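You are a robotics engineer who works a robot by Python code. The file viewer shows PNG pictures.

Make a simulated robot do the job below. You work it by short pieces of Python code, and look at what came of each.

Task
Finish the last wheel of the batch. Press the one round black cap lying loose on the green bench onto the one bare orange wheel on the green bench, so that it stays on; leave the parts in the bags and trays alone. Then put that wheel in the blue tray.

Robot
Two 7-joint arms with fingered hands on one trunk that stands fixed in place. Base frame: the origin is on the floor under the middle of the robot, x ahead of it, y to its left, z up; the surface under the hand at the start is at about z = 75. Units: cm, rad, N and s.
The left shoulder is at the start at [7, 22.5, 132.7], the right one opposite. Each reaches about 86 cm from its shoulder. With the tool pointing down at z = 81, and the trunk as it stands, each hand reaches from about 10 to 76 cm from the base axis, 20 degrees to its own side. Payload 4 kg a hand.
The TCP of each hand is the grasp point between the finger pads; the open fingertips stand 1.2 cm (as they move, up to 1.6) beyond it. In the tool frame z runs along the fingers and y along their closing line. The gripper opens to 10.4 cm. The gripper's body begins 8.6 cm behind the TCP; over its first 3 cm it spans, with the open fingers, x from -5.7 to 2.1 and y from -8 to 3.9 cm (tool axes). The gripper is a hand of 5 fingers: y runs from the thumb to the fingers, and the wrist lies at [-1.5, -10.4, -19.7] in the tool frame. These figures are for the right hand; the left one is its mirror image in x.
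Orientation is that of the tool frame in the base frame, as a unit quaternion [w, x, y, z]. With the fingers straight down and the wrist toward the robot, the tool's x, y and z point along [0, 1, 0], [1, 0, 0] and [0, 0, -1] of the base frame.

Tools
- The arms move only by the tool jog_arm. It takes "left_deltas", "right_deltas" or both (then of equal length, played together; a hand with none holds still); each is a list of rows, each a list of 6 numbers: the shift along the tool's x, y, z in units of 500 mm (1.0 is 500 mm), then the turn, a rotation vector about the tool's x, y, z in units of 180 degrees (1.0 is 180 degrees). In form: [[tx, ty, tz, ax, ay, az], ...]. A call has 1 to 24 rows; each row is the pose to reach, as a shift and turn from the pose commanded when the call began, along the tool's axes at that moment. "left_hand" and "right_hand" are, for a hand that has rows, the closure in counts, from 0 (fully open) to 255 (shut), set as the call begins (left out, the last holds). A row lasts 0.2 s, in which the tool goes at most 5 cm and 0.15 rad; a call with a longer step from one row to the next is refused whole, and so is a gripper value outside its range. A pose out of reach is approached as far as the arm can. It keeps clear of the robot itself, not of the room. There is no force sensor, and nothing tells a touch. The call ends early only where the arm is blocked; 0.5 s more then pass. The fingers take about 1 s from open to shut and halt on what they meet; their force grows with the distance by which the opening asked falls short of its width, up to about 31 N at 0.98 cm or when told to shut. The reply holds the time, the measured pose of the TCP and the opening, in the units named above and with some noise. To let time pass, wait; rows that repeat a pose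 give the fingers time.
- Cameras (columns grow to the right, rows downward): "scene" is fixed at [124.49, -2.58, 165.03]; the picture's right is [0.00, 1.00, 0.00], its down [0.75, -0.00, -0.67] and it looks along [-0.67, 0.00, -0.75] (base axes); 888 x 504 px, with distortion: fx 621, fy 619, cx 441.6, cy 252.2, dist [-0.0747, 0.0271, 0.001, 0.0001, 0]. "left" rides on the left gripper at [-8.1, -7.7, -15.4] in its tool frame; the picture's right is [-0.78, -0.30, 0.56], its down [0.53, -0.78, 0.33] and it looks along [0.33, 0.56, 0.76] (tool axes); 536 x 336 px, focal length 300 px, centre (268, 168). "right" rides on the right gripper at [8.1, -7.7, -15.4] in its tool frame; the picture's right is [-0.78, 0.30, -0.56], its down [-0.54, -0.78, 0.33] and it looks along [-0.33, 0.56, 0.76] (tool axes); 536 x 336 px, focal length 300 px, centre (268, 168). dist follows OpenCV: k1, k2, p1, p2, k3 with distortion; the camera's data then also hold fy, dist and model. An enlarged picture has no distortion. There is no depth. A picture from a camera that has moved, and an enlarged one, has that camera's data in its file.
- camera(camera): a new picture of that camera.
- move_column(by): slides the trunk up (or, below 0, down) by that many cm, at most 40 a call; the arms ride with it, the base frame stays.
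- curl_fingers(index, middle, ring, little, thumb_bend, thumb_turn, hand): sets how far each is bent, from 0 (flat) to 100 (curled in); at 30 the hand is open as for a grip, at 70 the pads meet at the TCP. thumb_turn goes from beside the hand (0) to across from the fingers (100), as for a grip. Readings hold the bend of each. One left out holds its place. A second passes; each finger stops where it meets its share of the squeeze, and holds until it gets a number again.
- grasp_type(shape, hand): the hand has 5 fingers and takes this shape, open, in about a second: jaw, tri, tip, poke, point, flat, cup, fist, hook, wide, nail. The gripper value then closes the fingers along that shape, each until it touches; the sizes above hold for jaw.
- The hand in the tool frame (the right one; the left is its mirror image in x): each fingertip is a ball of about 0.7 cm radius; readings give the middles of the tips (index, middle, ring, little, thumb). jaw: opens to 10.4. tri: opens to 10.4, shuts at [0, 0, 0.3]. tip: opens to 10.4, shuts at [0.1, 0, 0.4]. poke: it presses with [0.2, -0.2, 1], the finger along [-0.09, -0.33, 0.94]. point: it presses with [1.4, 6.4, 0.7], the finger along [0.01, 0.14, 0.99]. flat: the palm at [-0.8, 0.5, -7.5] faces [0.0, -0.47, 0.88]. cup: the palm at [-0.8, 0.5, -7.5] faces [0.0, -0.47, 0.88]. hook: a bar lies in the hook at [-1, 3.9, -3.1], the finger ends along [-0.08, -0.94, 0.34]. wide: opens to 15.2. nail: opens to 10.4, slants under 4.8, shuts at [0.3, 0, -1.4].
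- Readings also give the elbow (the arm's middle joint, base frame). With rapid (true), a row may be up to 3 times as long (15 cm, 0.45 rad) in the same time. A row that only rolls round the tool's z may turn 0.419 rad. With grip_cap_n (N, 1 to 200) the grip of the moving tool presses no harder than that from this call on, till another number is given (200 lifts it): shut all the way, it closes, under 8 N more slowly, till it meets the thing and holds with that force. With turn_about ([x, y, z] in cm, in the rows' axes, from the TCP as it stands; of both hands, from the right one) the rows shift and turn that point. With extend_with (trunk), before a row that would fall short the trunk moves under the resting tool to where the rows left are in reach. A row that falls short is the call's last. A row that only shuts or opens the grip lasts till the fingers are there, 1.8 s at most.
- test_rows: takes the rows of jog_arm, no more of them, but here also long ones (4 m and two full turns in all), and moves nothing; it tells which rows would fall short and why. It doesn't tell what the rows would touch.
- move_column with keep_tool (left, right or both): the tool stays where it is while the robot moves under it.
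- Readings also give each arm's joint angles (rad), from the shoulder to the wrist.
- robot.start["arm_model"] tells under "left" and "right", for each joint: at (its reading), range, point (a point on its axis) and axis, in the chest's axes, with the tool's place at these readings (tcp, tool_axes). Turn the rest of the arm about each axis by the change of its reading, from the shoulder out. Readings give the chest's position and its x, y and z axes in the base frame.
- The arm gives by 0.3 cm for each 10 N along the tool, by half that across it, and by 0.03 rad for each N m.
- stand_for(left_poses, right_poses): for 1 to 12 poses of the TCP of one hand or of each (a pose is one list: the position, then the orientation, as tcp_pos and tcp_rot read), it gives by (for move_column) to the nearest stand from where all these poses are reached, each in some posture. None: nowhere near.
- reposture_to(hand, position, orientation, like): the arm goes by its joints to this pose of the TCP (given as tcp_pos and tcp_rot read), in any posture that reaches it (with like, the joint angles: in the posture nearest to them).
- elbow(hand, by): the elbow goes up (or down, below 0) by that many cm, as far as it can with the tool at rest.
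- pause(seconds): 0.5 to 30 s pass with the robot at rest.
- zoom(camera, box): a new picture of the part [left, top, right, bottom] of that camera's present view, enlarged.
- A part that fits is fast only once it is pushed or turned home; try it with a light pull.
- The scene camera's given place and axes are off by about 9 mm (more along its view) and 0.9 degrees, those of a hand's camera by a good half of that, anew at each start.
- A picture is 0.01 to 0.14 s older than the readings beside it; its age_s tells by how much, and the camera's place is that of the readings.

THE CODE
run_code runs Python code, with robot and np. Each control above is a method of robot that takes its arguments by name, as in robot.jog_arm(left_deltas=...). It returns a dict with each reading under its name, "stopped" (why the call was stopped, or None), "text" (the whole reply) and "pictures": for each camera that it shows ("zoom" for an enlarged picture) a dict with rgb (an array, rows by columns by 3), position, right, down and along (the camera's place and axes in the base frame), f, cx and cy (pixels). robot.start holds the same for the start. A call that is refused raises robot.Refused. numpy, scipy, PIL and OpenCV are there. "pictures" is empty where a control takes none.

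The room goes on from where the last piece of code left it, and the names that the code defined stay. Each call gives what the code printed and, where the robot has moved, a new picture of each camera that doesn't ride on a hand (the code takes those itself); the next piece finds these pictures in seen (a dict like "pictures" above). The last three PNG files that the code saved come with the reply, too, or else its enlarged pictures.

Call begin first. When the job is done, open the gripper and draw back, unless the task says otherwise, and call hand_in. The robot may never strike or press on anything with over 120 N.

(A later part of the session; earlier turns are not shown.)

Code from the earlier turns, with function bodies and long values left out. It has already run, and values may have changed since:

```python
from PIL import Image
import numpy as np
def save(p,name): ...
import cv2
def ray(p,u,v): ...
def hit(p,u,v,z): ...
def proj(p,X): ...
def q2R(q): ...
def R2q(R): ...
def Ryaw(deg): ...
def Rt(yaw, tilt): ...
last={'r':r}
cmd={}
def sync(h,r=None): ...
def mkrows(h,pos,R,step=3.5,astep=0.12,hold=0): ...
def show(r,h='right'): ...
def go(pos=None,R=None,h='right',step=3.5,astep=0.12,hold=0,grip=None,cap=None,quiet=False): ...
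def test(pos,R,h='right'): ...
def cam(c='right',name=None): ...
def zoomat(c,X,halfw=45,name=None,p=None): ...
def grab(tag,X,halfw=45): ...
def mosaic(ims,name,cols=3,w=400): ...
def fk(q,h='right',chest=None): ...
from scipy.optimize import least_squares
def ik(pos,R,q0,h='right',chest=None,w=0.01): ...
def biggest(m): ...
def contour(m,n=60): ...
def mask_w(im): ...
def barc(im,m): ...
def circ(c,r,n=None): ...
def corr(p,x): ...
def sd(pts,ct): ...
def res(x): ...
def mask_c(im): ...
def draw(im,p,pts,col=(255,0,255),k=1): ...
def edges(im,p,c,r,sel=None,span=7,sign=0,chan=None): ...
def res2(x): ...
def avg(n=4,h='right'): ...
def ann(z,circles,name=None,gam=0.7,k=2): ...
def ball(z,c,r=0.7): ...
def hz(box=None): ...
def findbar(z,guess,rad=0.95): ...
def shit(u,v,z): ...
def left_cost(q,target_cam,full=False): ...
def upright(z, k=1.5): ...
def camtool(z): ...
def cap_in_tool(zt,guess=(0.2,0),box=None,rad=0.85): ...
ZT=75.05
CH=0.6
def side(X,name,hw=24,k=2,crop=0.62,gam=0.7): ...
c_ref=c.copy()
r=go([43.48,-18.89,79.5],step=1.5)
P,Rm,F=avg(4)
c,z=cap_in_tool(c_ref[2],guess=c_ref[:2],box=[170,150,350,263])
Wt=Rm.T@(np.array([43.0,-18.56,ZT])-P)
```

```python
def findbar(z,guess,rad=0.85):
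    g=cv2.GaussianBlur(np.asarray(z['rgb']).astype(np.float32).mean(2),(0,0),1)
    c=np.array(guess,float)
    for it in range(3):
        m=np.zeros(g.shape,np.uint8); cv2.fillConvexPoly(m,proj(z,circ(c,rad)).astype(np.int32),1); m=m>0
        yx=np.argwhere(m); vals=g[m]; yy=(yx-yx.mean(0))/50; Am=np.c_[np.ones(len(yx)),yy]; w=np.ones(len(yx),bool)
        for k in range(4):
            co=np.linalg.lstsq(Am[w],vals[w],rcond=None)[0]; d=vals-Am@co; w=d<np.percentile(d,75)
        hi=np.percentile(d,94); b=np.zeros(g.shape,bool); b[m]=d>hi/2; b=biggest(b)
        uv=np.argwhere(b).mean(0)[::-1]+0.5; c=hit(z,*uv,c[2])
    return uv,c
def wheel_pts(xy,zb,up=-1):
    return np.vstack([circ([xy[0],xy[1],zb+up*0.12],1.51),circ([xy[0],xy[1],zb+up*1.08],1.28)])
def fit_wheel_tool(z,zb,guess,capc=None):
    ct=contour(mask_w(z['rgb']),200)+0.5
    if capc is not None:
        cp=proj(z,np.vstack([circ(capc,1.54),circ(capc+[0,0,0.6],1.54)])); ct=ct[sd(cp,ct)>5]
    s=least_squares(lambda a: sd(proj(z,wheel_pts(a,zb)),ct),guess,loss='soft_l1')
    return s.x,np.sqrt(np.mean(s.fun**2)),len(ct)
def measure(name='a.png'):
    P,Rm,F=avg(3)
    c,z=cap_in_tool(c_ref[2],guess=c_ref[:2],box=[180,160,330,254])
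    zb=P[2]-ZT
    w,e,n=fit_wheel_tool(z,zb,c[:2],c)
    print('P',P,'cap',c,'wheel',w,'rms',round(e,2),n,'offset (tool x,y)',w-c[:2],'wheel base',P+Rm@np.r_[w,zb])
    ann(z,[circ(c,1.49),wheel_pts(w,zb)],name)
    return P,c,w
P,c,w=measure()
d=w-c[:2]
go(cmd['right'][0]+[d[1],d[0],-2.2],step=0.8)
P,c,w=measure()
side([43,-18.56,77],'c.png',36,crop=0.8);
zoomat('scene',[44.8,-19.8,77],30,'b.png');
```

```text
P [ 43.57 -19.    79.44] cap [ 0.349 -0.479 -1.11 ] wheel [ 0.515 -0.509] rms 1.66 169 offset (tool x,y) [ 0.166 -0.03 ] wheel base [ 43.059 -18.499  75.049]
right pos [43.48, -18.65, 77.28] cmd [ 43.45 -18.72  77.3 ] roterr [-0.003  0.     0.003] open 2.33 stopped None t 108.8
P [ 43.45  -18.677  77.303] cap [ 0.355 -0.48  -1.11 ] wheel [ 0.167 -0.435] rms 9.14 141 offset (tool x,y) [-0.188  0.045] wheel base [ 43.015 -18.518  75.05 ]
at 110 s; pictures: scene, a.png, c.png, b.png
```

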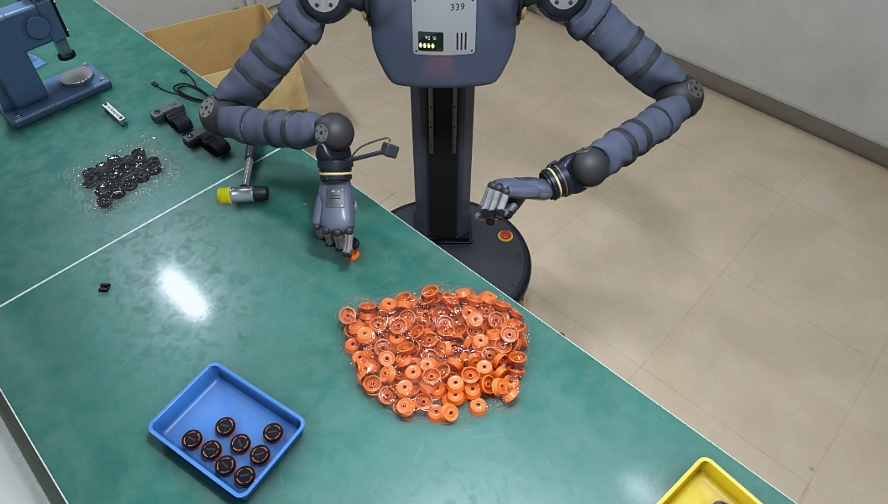

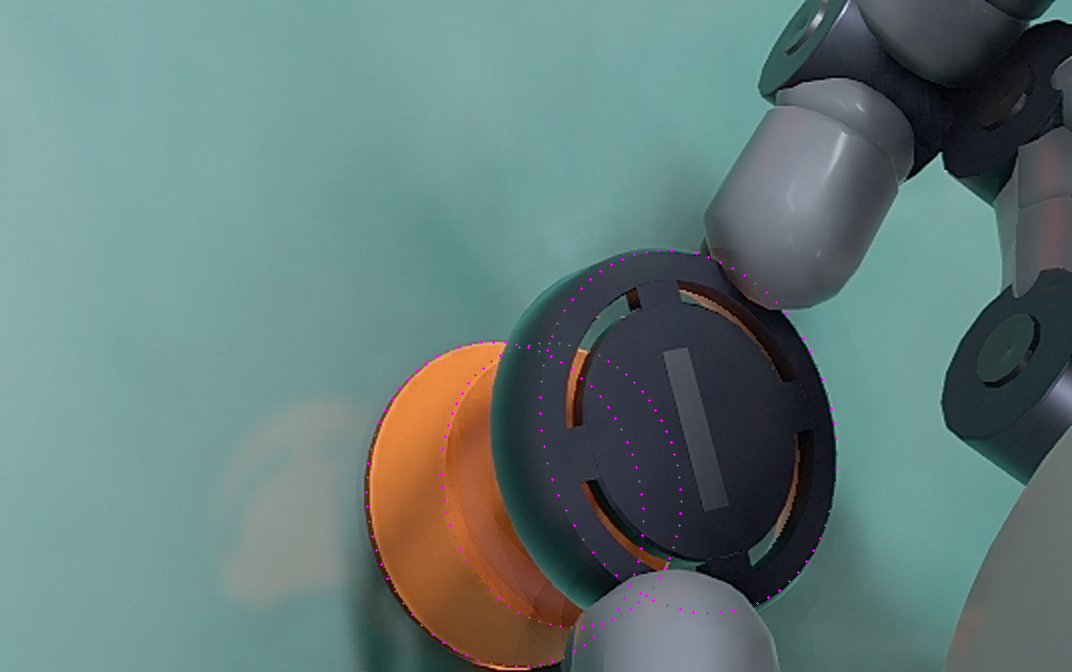

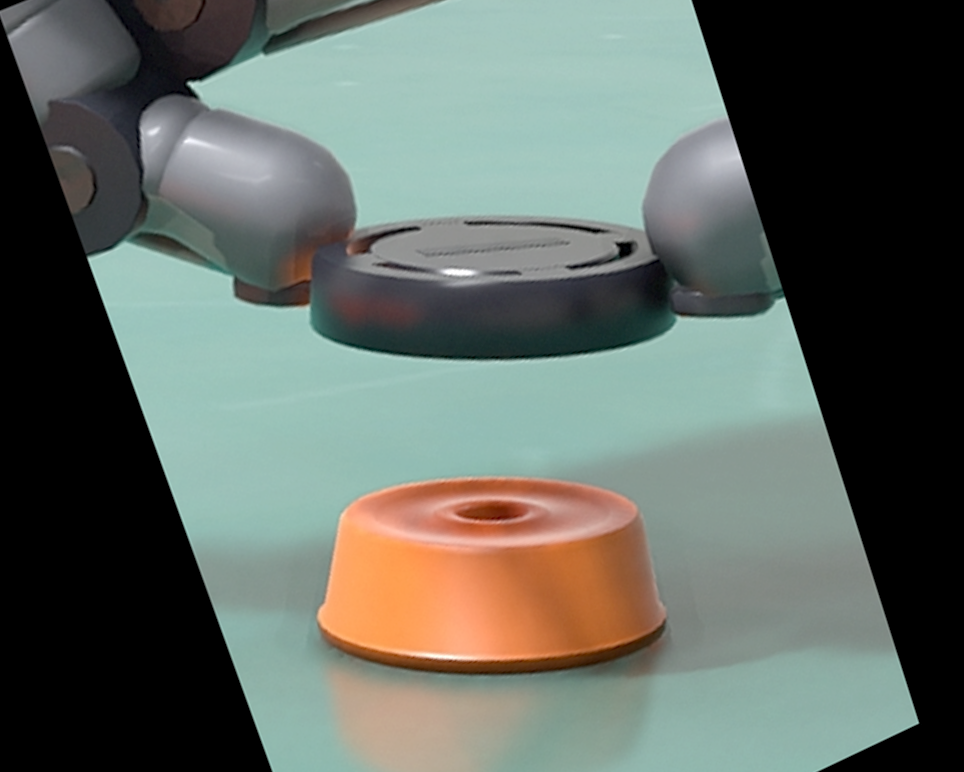

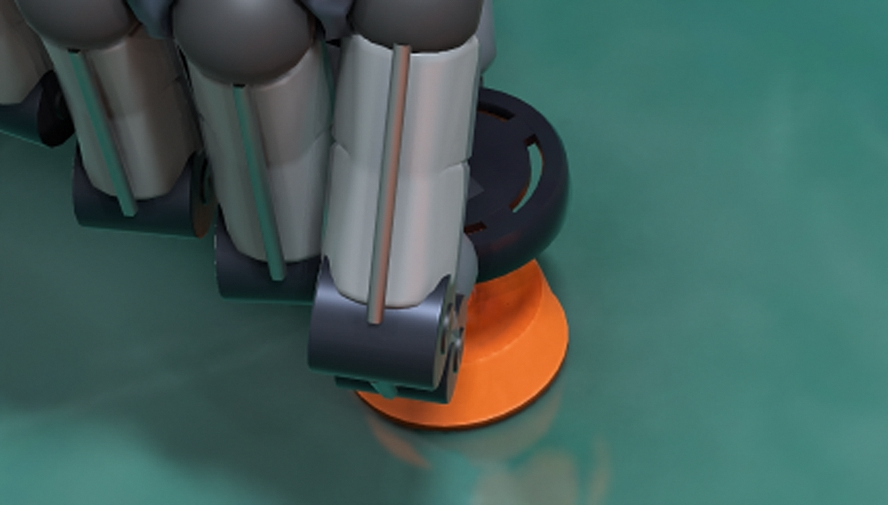

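```python
def fit_wheel_tool(z,zb,guess,capc=None):
    ct=contour(mask_w(z['rgb']),200)+0.5
    if capc is not None:
        cp=proj(z,np.vstack([circ(capc,1.54),circ(capc+[0,0,0.6],1.54)])); ct=ct[sd(cp,ct)>6]
        ct=ct[sd(proj(z,ball(z,[0.18,-2.63,-1.4],0.85)),ct)>6]
    ct=ct[ct[:,1]<z['rgb'].shape[0]-3]
    s=least_squares(lambda a: sd(proj(z,wheel_pts(a,zb)),ct),guess,loss='cauchy')
    return s.x,np.median(np.abs(s.fun)),len(ct)
go(cmd['right'][0]+[0.03,-0.2,-1.35],step=0.5)
P,c,w=measure()
side([43,-18.56,76.3],'c.png',36,crop=0.7);
zoomat('scene',[44.8,-19.8,76.5],30,'b.png');
```

```text
right pos [43.53, -18.85, 75.92] cmd [ 43.48 -18.92  75.95] roterr [-0.003  0.     0.003] open 2.33 stopped None t 111.4
P [ 43.52  -18.847  75.91 ] cap [ 0.359 -0.479 -1.11 ] wheel [ 0.332 -0.558] rms 0.25 105 offset (tool x,y) [-0.027 -0.078] wheel base [ 42.961 -18.519  75.049]
at 113 s; pictures: scene, a.png, c.png, b.png
```

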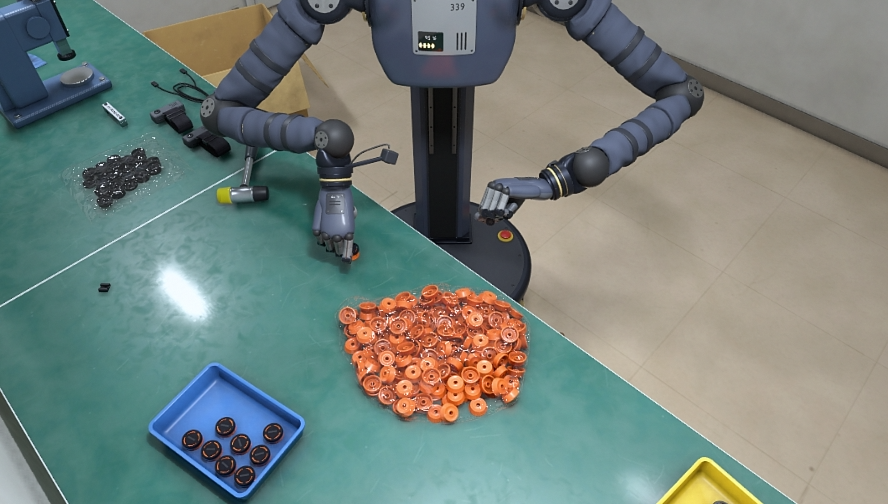

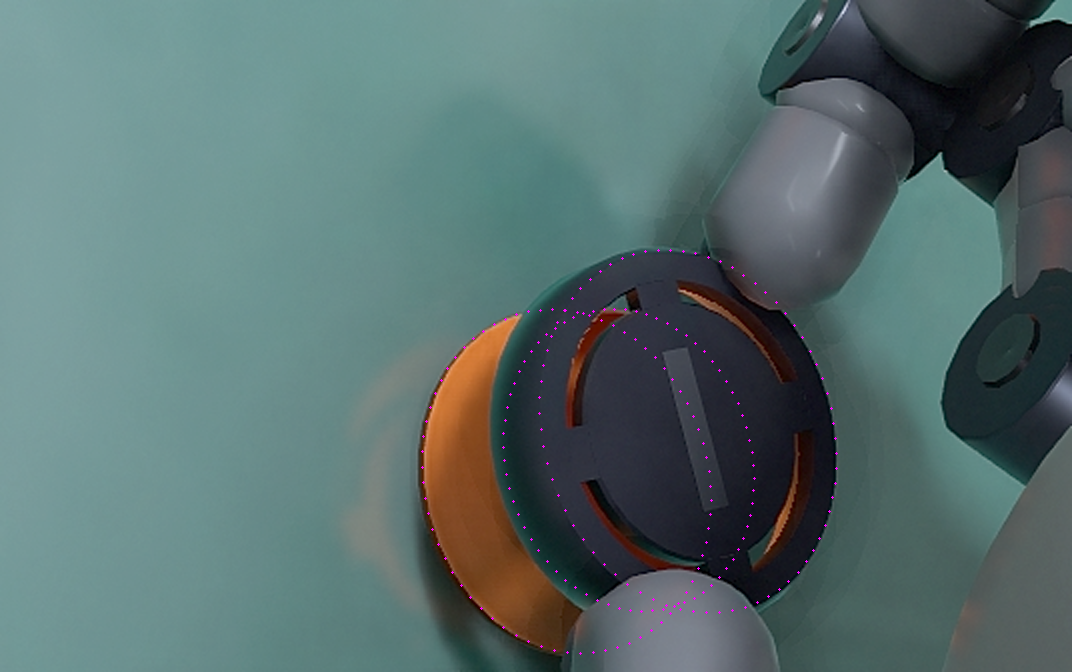

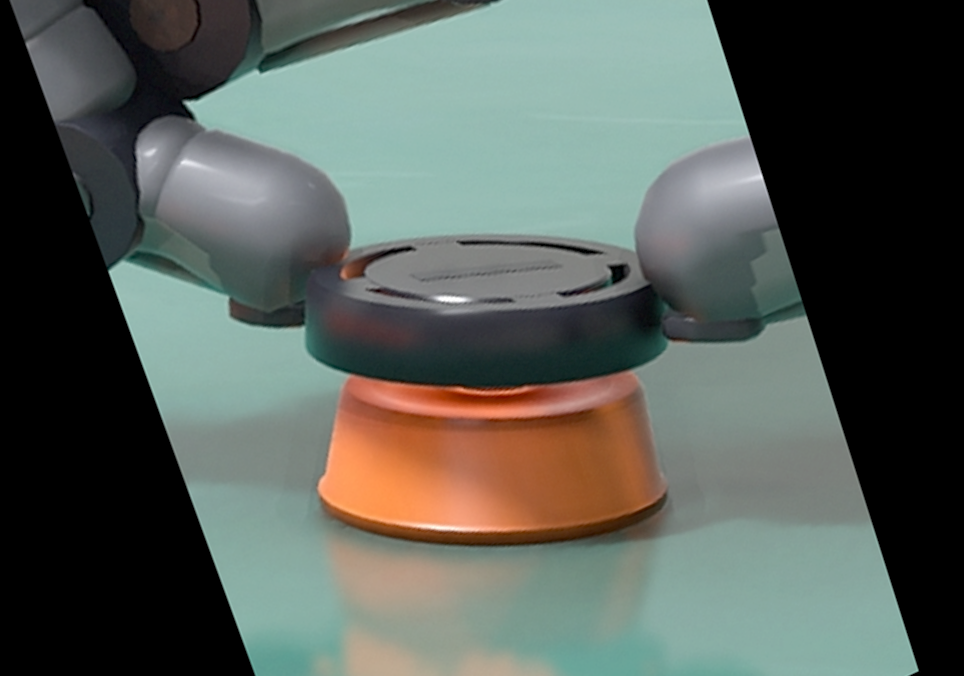

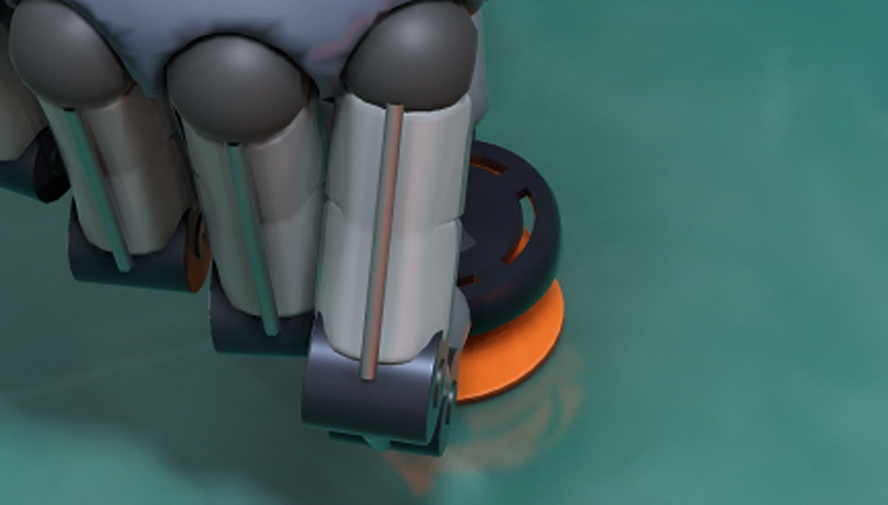

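```python
go(cmd['right'][0]+[-0.06,-0.05,-0.15],step=0.5)
P,c,w=measure()
d=w-c[:2]
if np.linalg.norm(d)<0.12:
    go(cmd['right'][0]+[d[1]*0.5,d[0]*0.5,-0.35],step=0.15)
    P,c,w=measure()
side([43,-18.56,76.3],'c.png',36,crop=0.7);
zoomat('scene',[44.8,-19.8,76.5],30,'b.png');
```

```text
right pos [43.46, -18.98, 75.97] cmd [ 43.42 -18.97  75.8 ] roterr [-0.003  0.     0.003] open 2.33 stopped None t 113.4
P [ 43.46  -18.97   75.973] cap [ 0.359 -0.479 -1.11 ] wheel [ 0.332 -0.318] rms 0.26 118 offset (tool x,y) [-0.026  0.161] wheel base [ 43.141 -18.641  75.049]
at 115 s; pictures: scene, a.png, c.png, b.png
```

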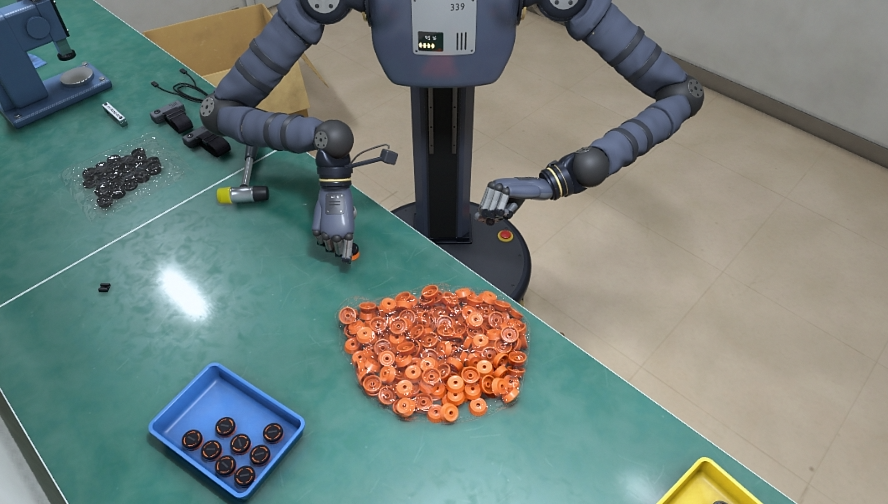

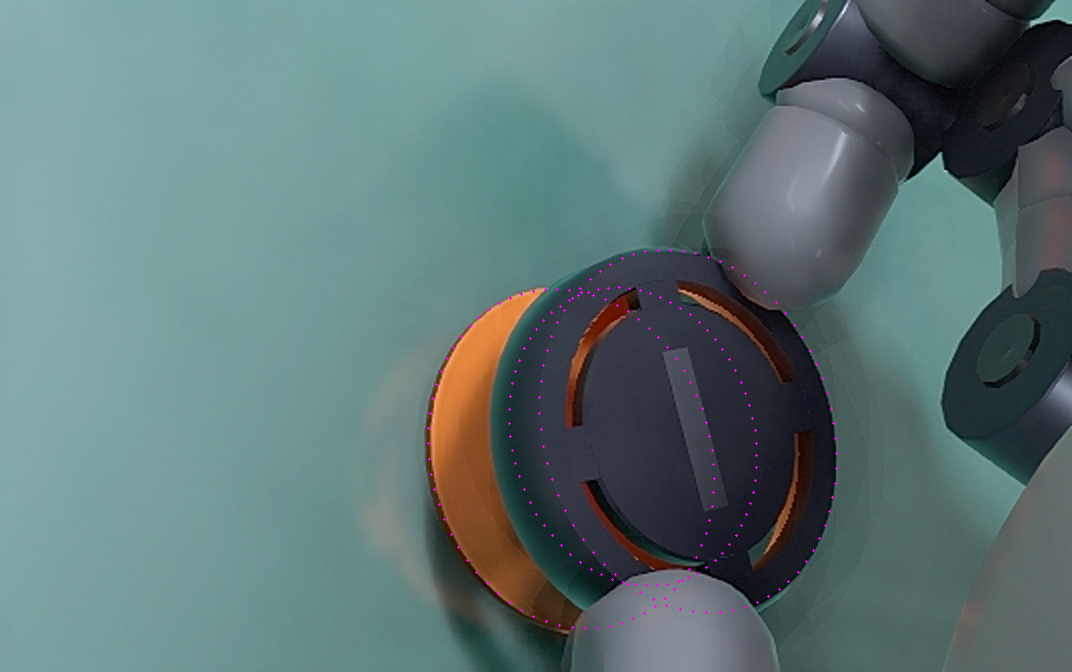

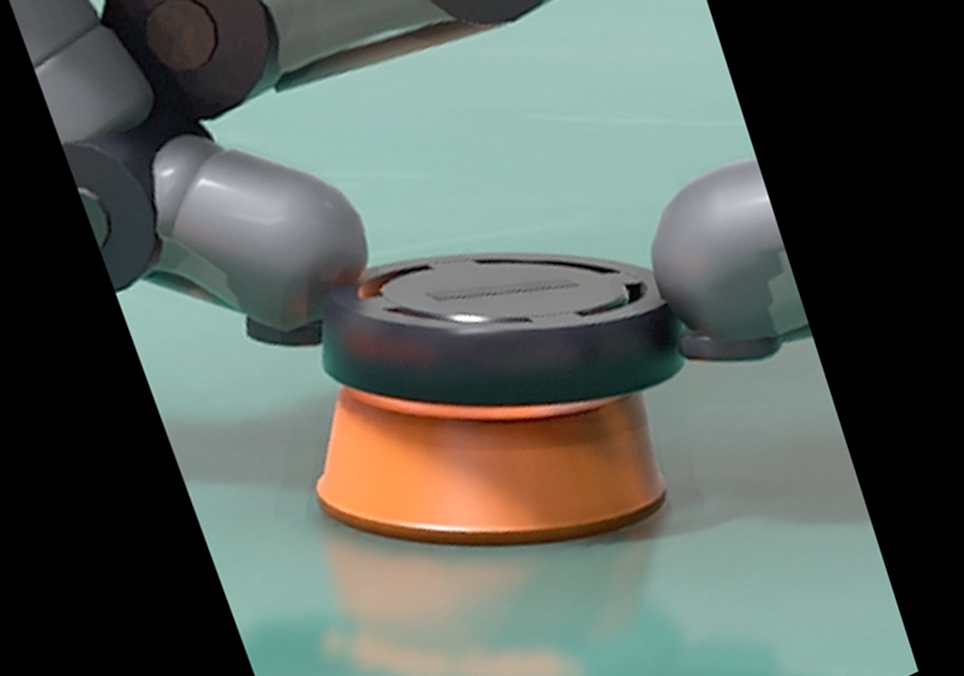

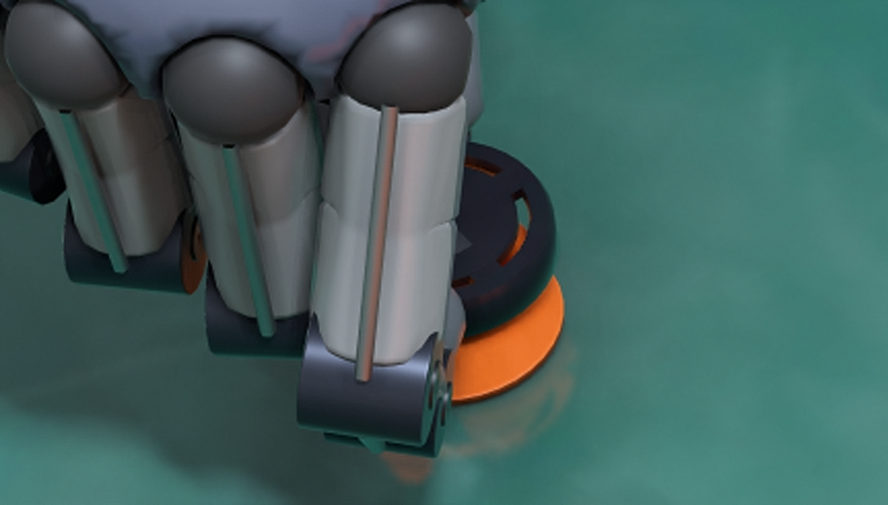

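```python
go(cmd['right'][0]+[0.06,0.04,-0.02],step=0.5,hold=2)
P,c,w=measure()
side([43,-18.56,76.3],'c.png',36,crop=0.7);
zoomat('scene',[44.8,-19.8,76.5],30,'b.png');
```

```text
right pos [43.46, -18.96, 75.98] cmd [ 43.48 -18.93  75.78] roterr [-0.003  0.     0.003] open 2.33 stopped None t 115.6
P [ 43.453 -18.967  75.857] cap [ 0.358 -0.48  -1.11 ] wheel [ 0.304 -0.38 ] rms 0.25 116 offset (tool x,y) [-0.054  0.1  ] wheel base [ 43.072 -18.666  75.049]
at 117 s; pictures: scene, a.png, c.png, b.png
```

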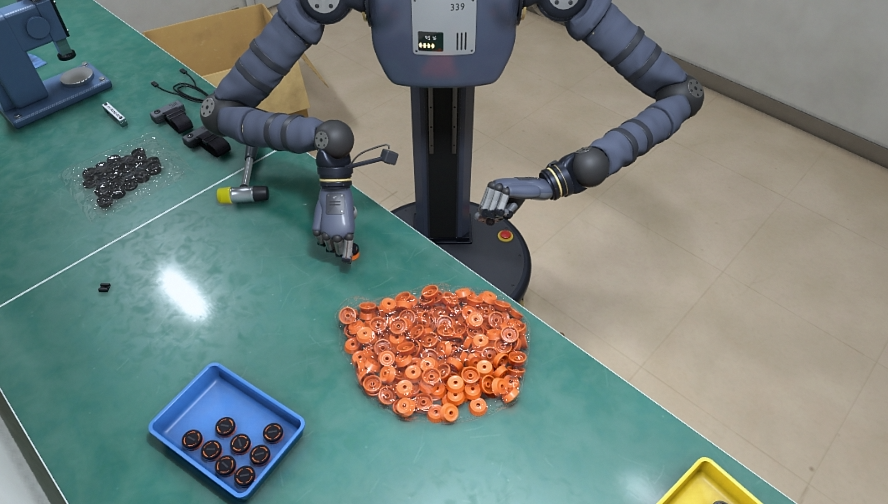

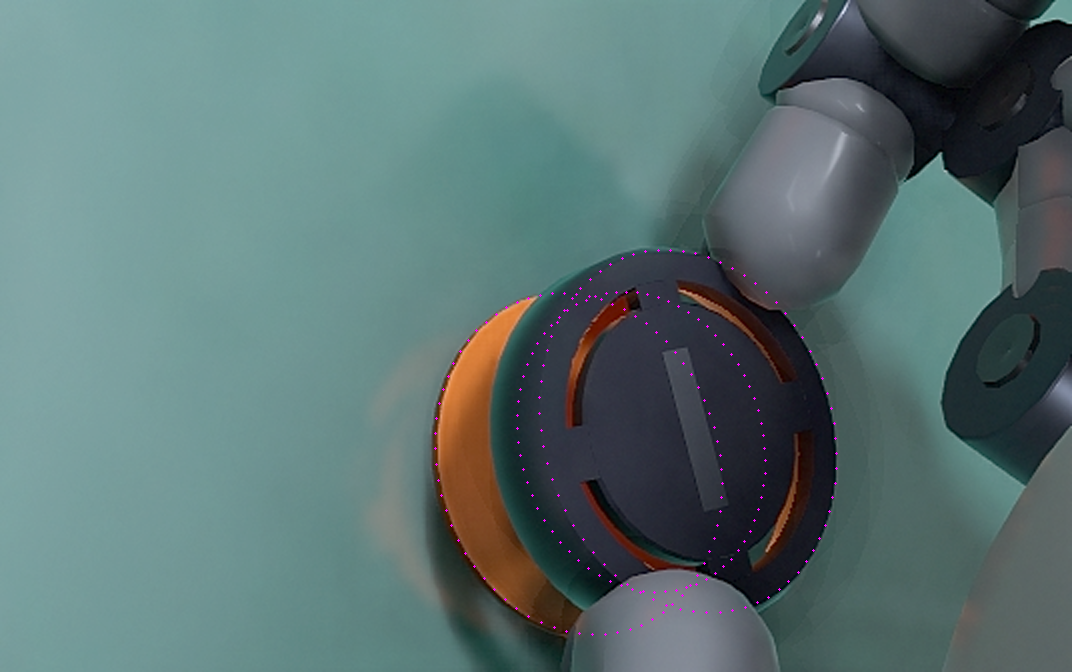

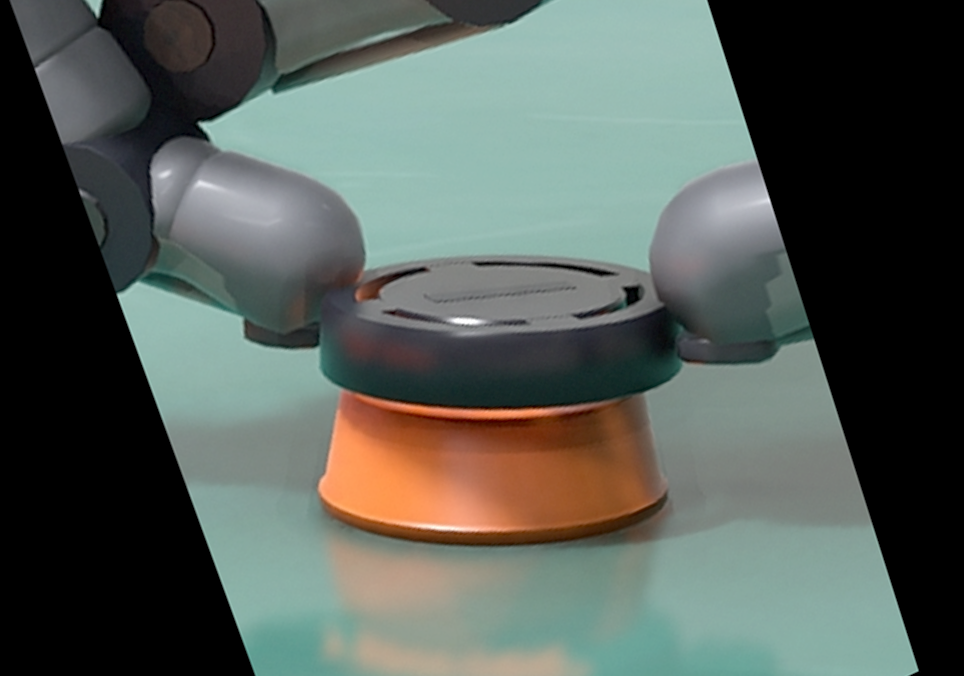

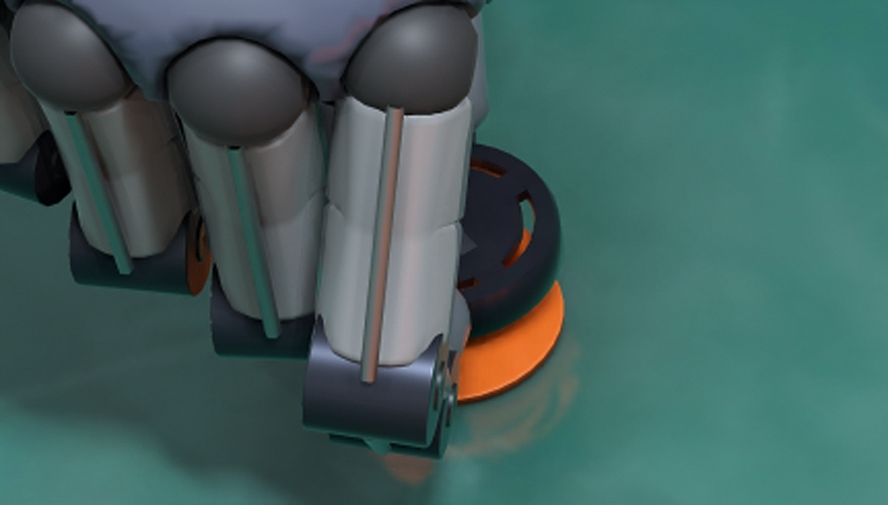

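```python
go(cmd['right'][0]+[0.04,0.0,-0.35],step=0.12,hold=1)
P,c,w=measure()
print(last['r']['right_fingertips'],last['r']['right_opening'])
side([43,-18.56,76.3],'c.png',36,crop=0.7);
zoomat('scene',[44.8,-19.8,76.5],30,'b.png');
```

```text
right pos [43.61, -18.79, 75.45] cmd [ 43.52 -18.93  75.43] roterr [-0.003  0.     0.003] open 2.33 stopped None t 118.4
P [ 43.613 -18.813  75.44 ] cap [ 0.36  -0.479 -1.11 ] wheel [ 0.391 -0.536] rms 0.27 115 offset (tool x,y) [ 0.031 -0.057] wheel base [ 43.076 -18.425  75.049]
[[0.36, 1.43, -1.26], [-0.91, -0.31, -5.72], [-2.51, -0.51, -6.49], [-3.71, -0.63, -6.91], [0.18, -2.63, -1.4]] 2.33
at 120 s; pictures: scene, a.png, c.png, b.png
```

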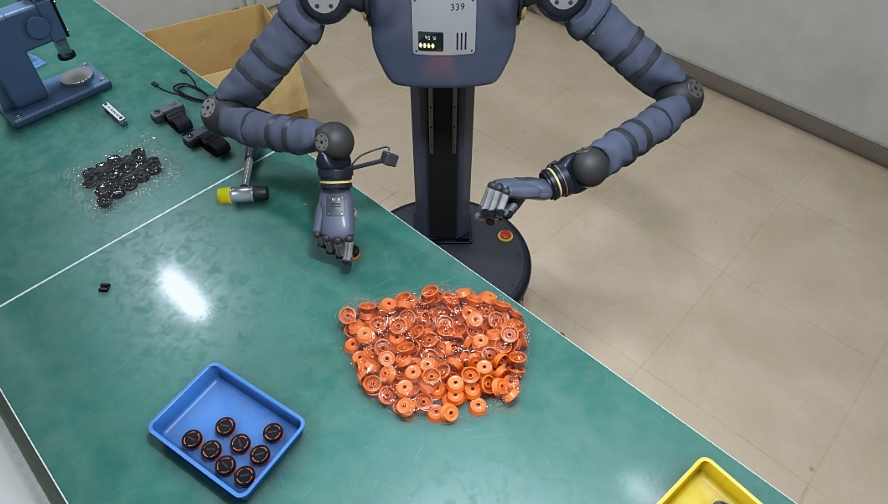

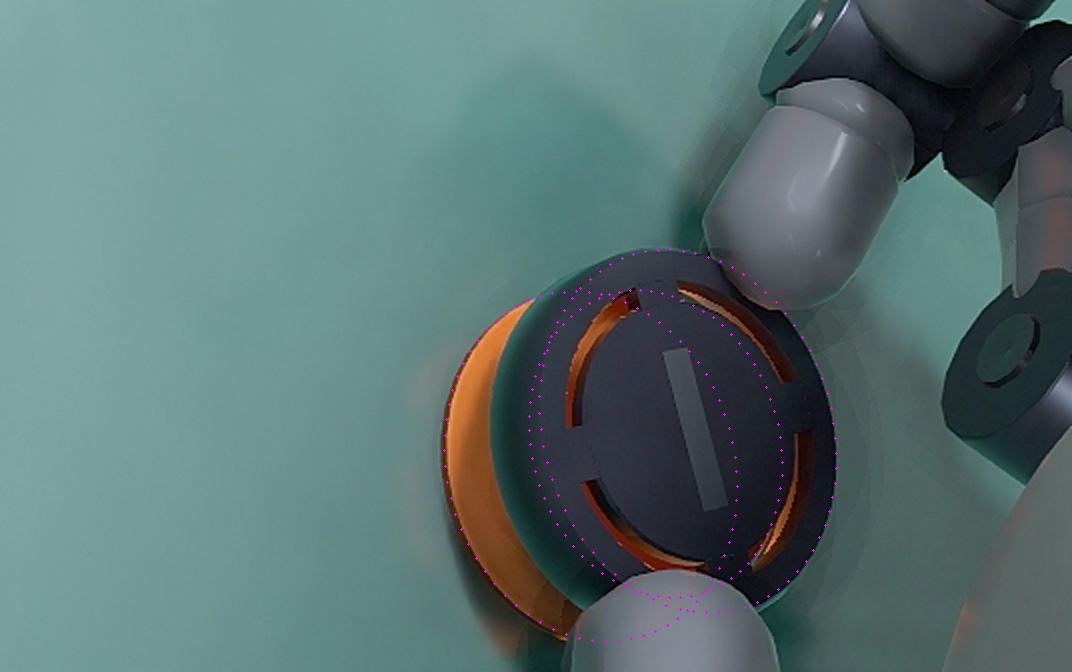

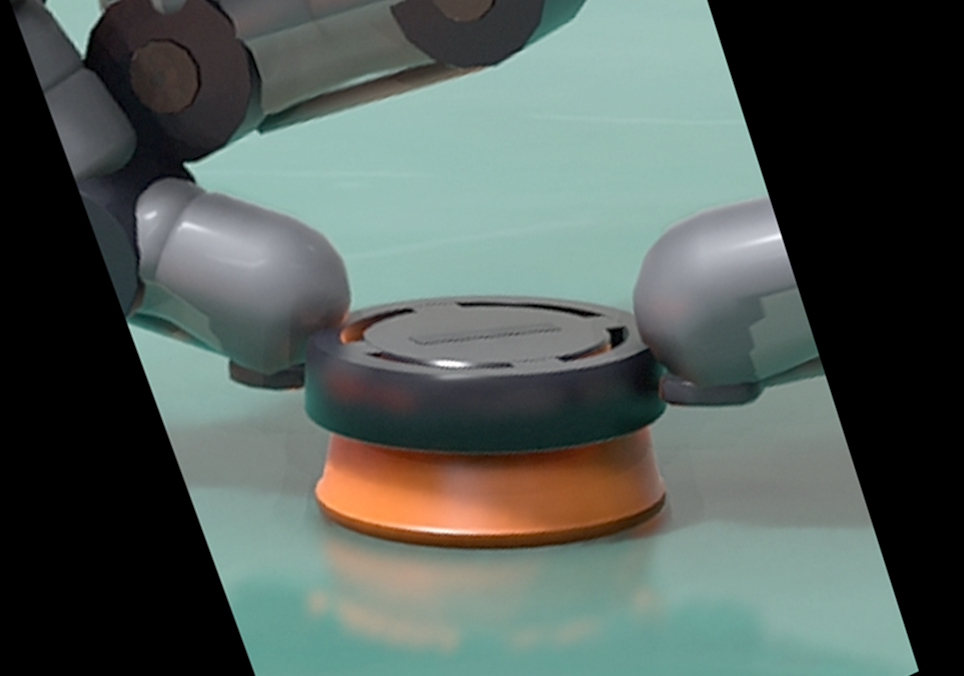

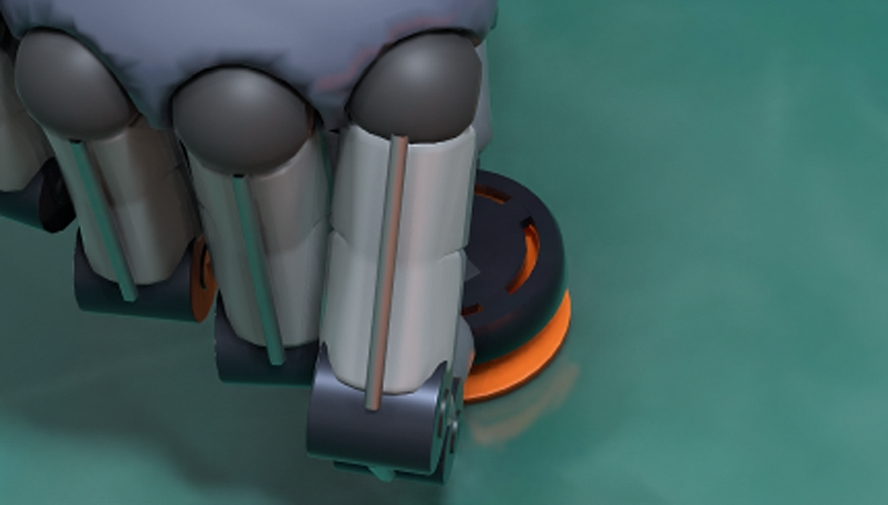

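```python
go(cmd['right'][0]+[-0.02,0.0,-0.22],step=0.11,hold=1)
P,c,w=measure()
print(last['r']['right_fingertips'],last['r']['right_opening'])
side([43,-18.56,76.3],'c.png',36,crop=0.7);
zoomat('scene',[44.8,-19.8,76.5],30,'b.png');
```

```text
right pos [43.49, -18.71, 75.33] cmd [ 43.5  -18.93  75.21] roterr [-0.004 -0.001  0.003] open 2.33 stopped None t 120.7
P [ 43.49 -18.71  75.33] cap [ 0.352 -0.471 -1.11 ] wheel [ 0.381 -0.483] rms 0.27 115 offset (tool x,y) [ 0.028 -0.012] wheel base [ 43.006 -18.331  75.049]
[[0.36, 1.43, -1.26], [-0.91, -0.31, -5.72], [-2.51, -0.51, -6.49], [-3.71, -0.63, -6.91], [0.18, -2.63, -1.4]] 2.33
at 122 s; pictures: scene, a.png, c.png, b.png
```

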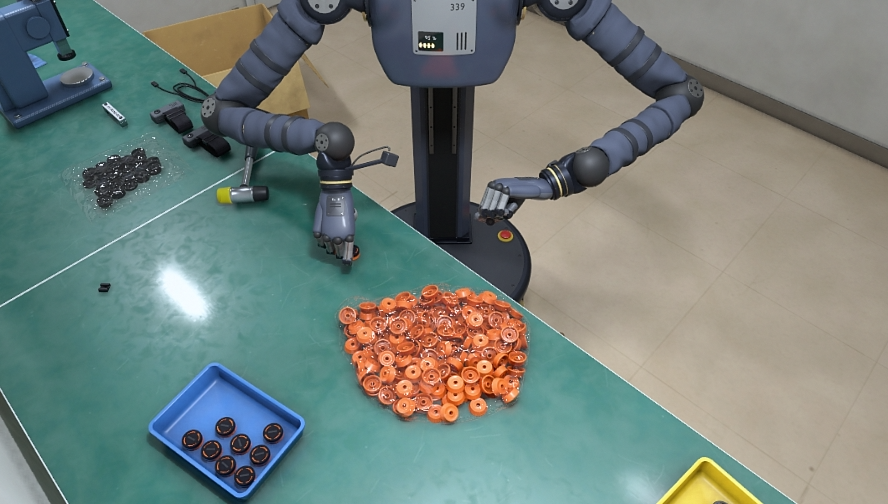

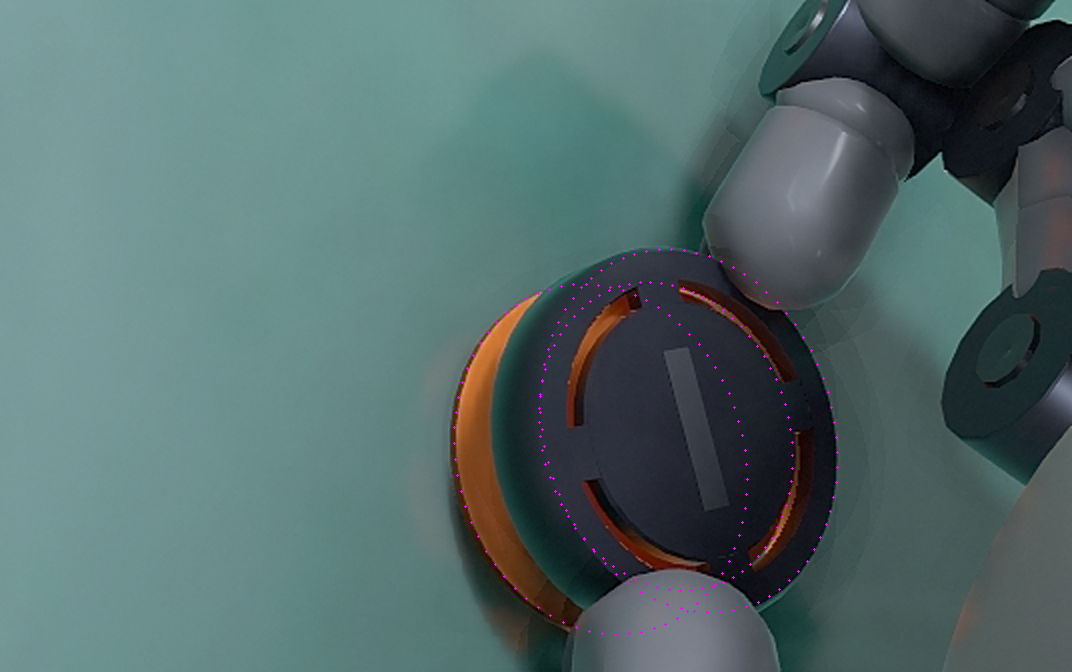

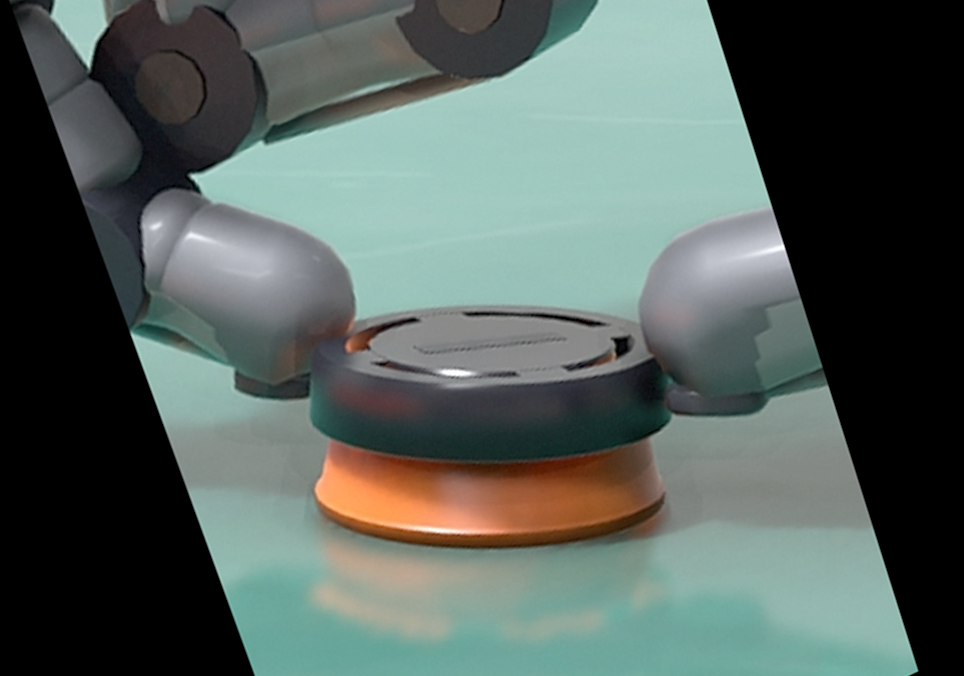

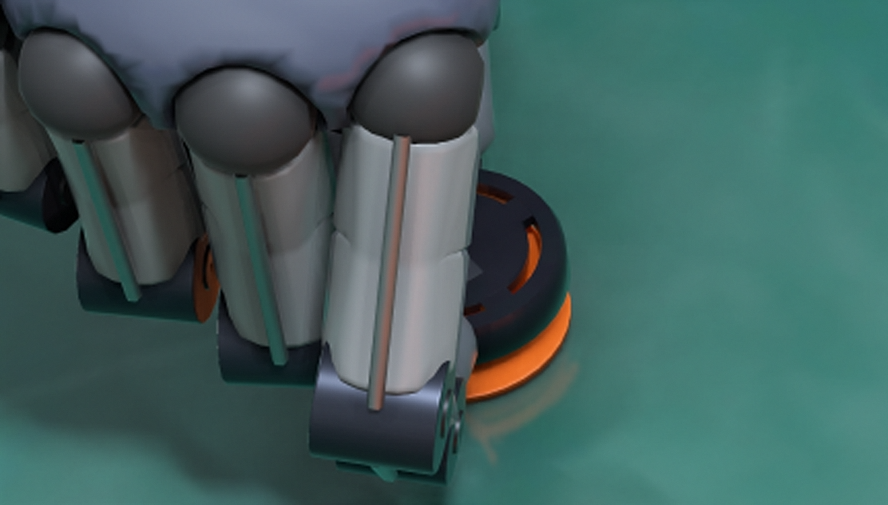

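```python
go(cmd['right'][0]+[0,0,0.08],step=0.11)
r=go(grip=148,hold=4); print(r['right_fingertips'])
side([43,-18.56,76.3],'b.png',36,crop=0.7);
go(cmd['right'][0]+[0,0,1.6],step=0.5)
go(cmd['right'][0]+[0,0,4.5],step=1.5)
z_rest=side([43,-18.56,76.0],'c.png',28,crop=0.6);
P,Rm,F=avg(3)
z=camtool(zoomat('right',[43,-18.5,76],45)); uv,c=findbar(z,Rm.T@(np.array([43.0,-18.4,ZT+1.37])-P)); print(c,P+Rm@c)
ann(z,[circ(c,1.49)],'a.png');
```

```text
right pos [43.47, -18.71, 75.34] cmd [ 43.5  -18.93  75.29] roterr [-0.003  0.     0.003] open 2.33 stopped None t 122.6
right pos [43.5, -18.7, 75.32] cmd [ 43.5  -18.93  75.29] roterr [-0.003  0.     0.003] open 4.36 stopped None t 124.6
[[0.08, 2.87, -1.33], [-0.96, -0.44, -4.67], [-2.55, -0.64, -5.63], [-3.61, -0.78, -6.23], [0.12, -2.96, -1.53]]
right pos [43.49, -18.97, 76.87] cmd [ 43.5  -18.93  76.89] roterr [-0.003  0.     0.003] open 4.36 stopped None t 125.7
right pos [43.46, -18.99, 81.45] cmd [ 43.5  -18.93  81.39] roterr [-0.004 -0.001  0.003] open 4.36 stopped None t 126.8
[ 0.548 -0.549  4.988] [ 42.93  -18.411  76.42 ]
at 128 s; pictures: scene, b.png, c.png, a.png
```

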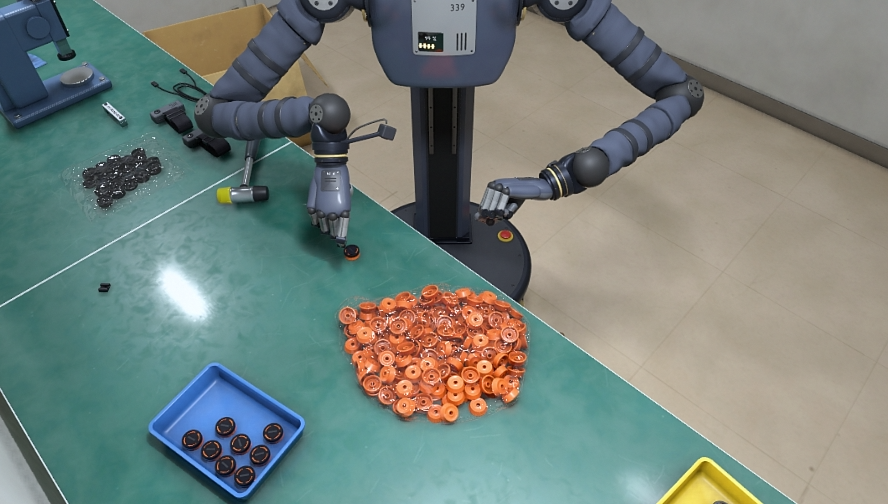

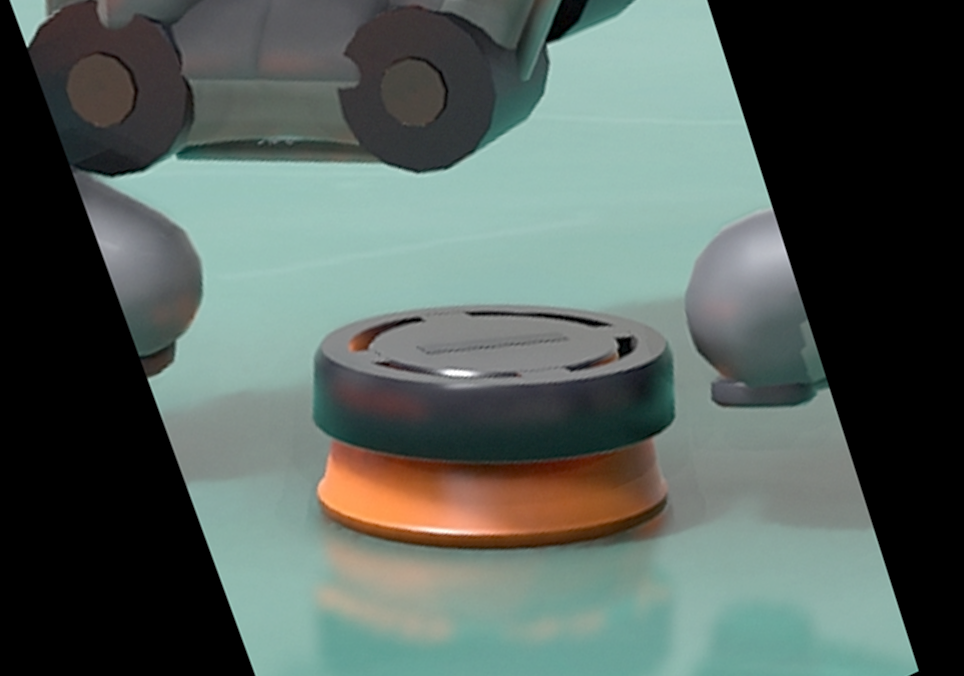

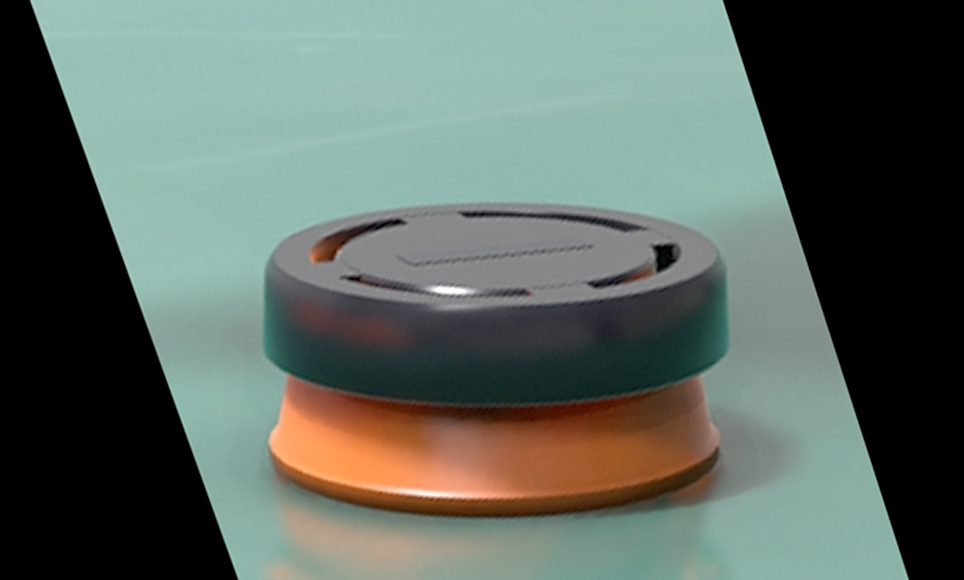

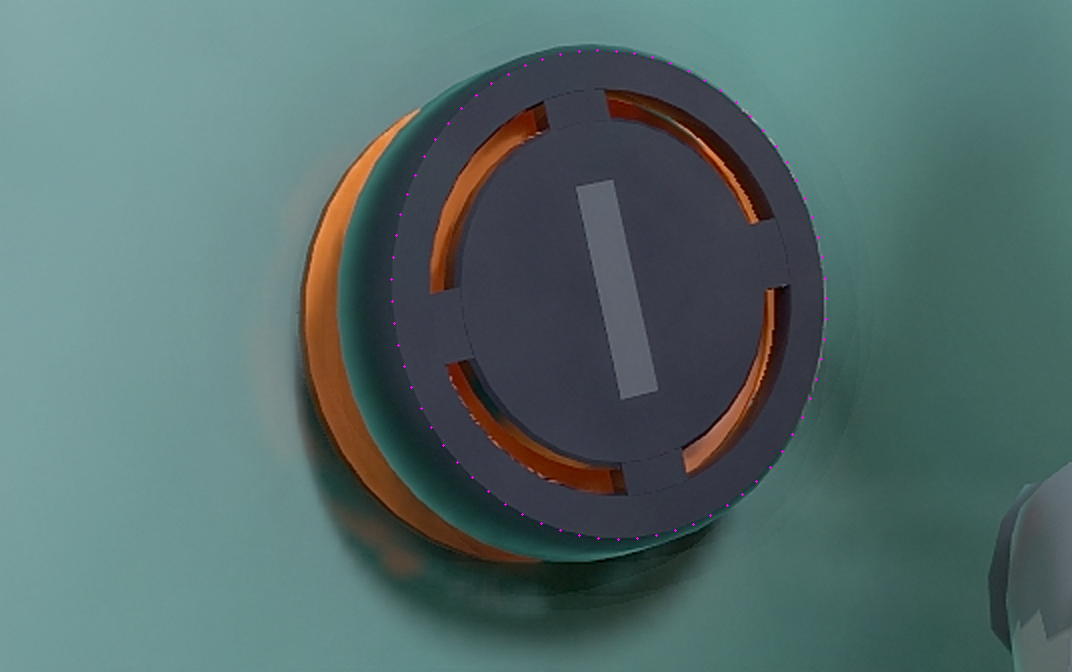

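```python
WC=np.array([42.98,-18.42,76.45])
go([43.2,-18.62,82.5])
r=robot.grasp_type(shape='poke',hand='right'); last['r']=r; print(r['right_fingertips'],r['right_bend'],r['right_opening'])
go([43.2,-18.62,78.3],step=1.0)
P,Rm,F=avg(3); print(P,F)
z=camtool(hz([180,150,340,250]))
ann(z,[ball(z,F[0],0.63),circ(Rm.T@(WC-P),1.49)],'a.png')
side([43,-18.5,77.5],'c.png',50,crop=0.9);
zoomat('scene',[44.8,-19.8,77.5],30,'b.png');
```

```text
right pos [43.14, -18.69, 82.6] cmd [ 43.2  -18.62  82.5 ] roterr [-0.001 -0.001  0.003] open 4.36 stopped None t 128.8
[[0.17, 0.51, 0.35], [-0.92, -0.3, -4.42], [-2.5, -0.61, -5.14], [-3.8, -0.89, -5.48], [1.23, 0.13, -3.62]] [68.0, 91.0, 93.0, 92.0, 100.0, 91.0] 0.02
right pos [43.22, -18.48, 78.27] cmd [ 43.2  -18.62  78.3 ] roterr [-0.003  0.     0.003] open 0.02 stopped None t 131.8
[ 43.107 -18.66   78.313] [[ 0.14  0.01  0.31]
 [-0.89 -0.18 -4.67]
 [-2.42 -0.71 -5.47]
 [-3.69 -0.91 -6.19]
 [ 0.52 -0.38 -4.12]]
at 133 s; pictures: scene, a.png, c.png, b.png
```

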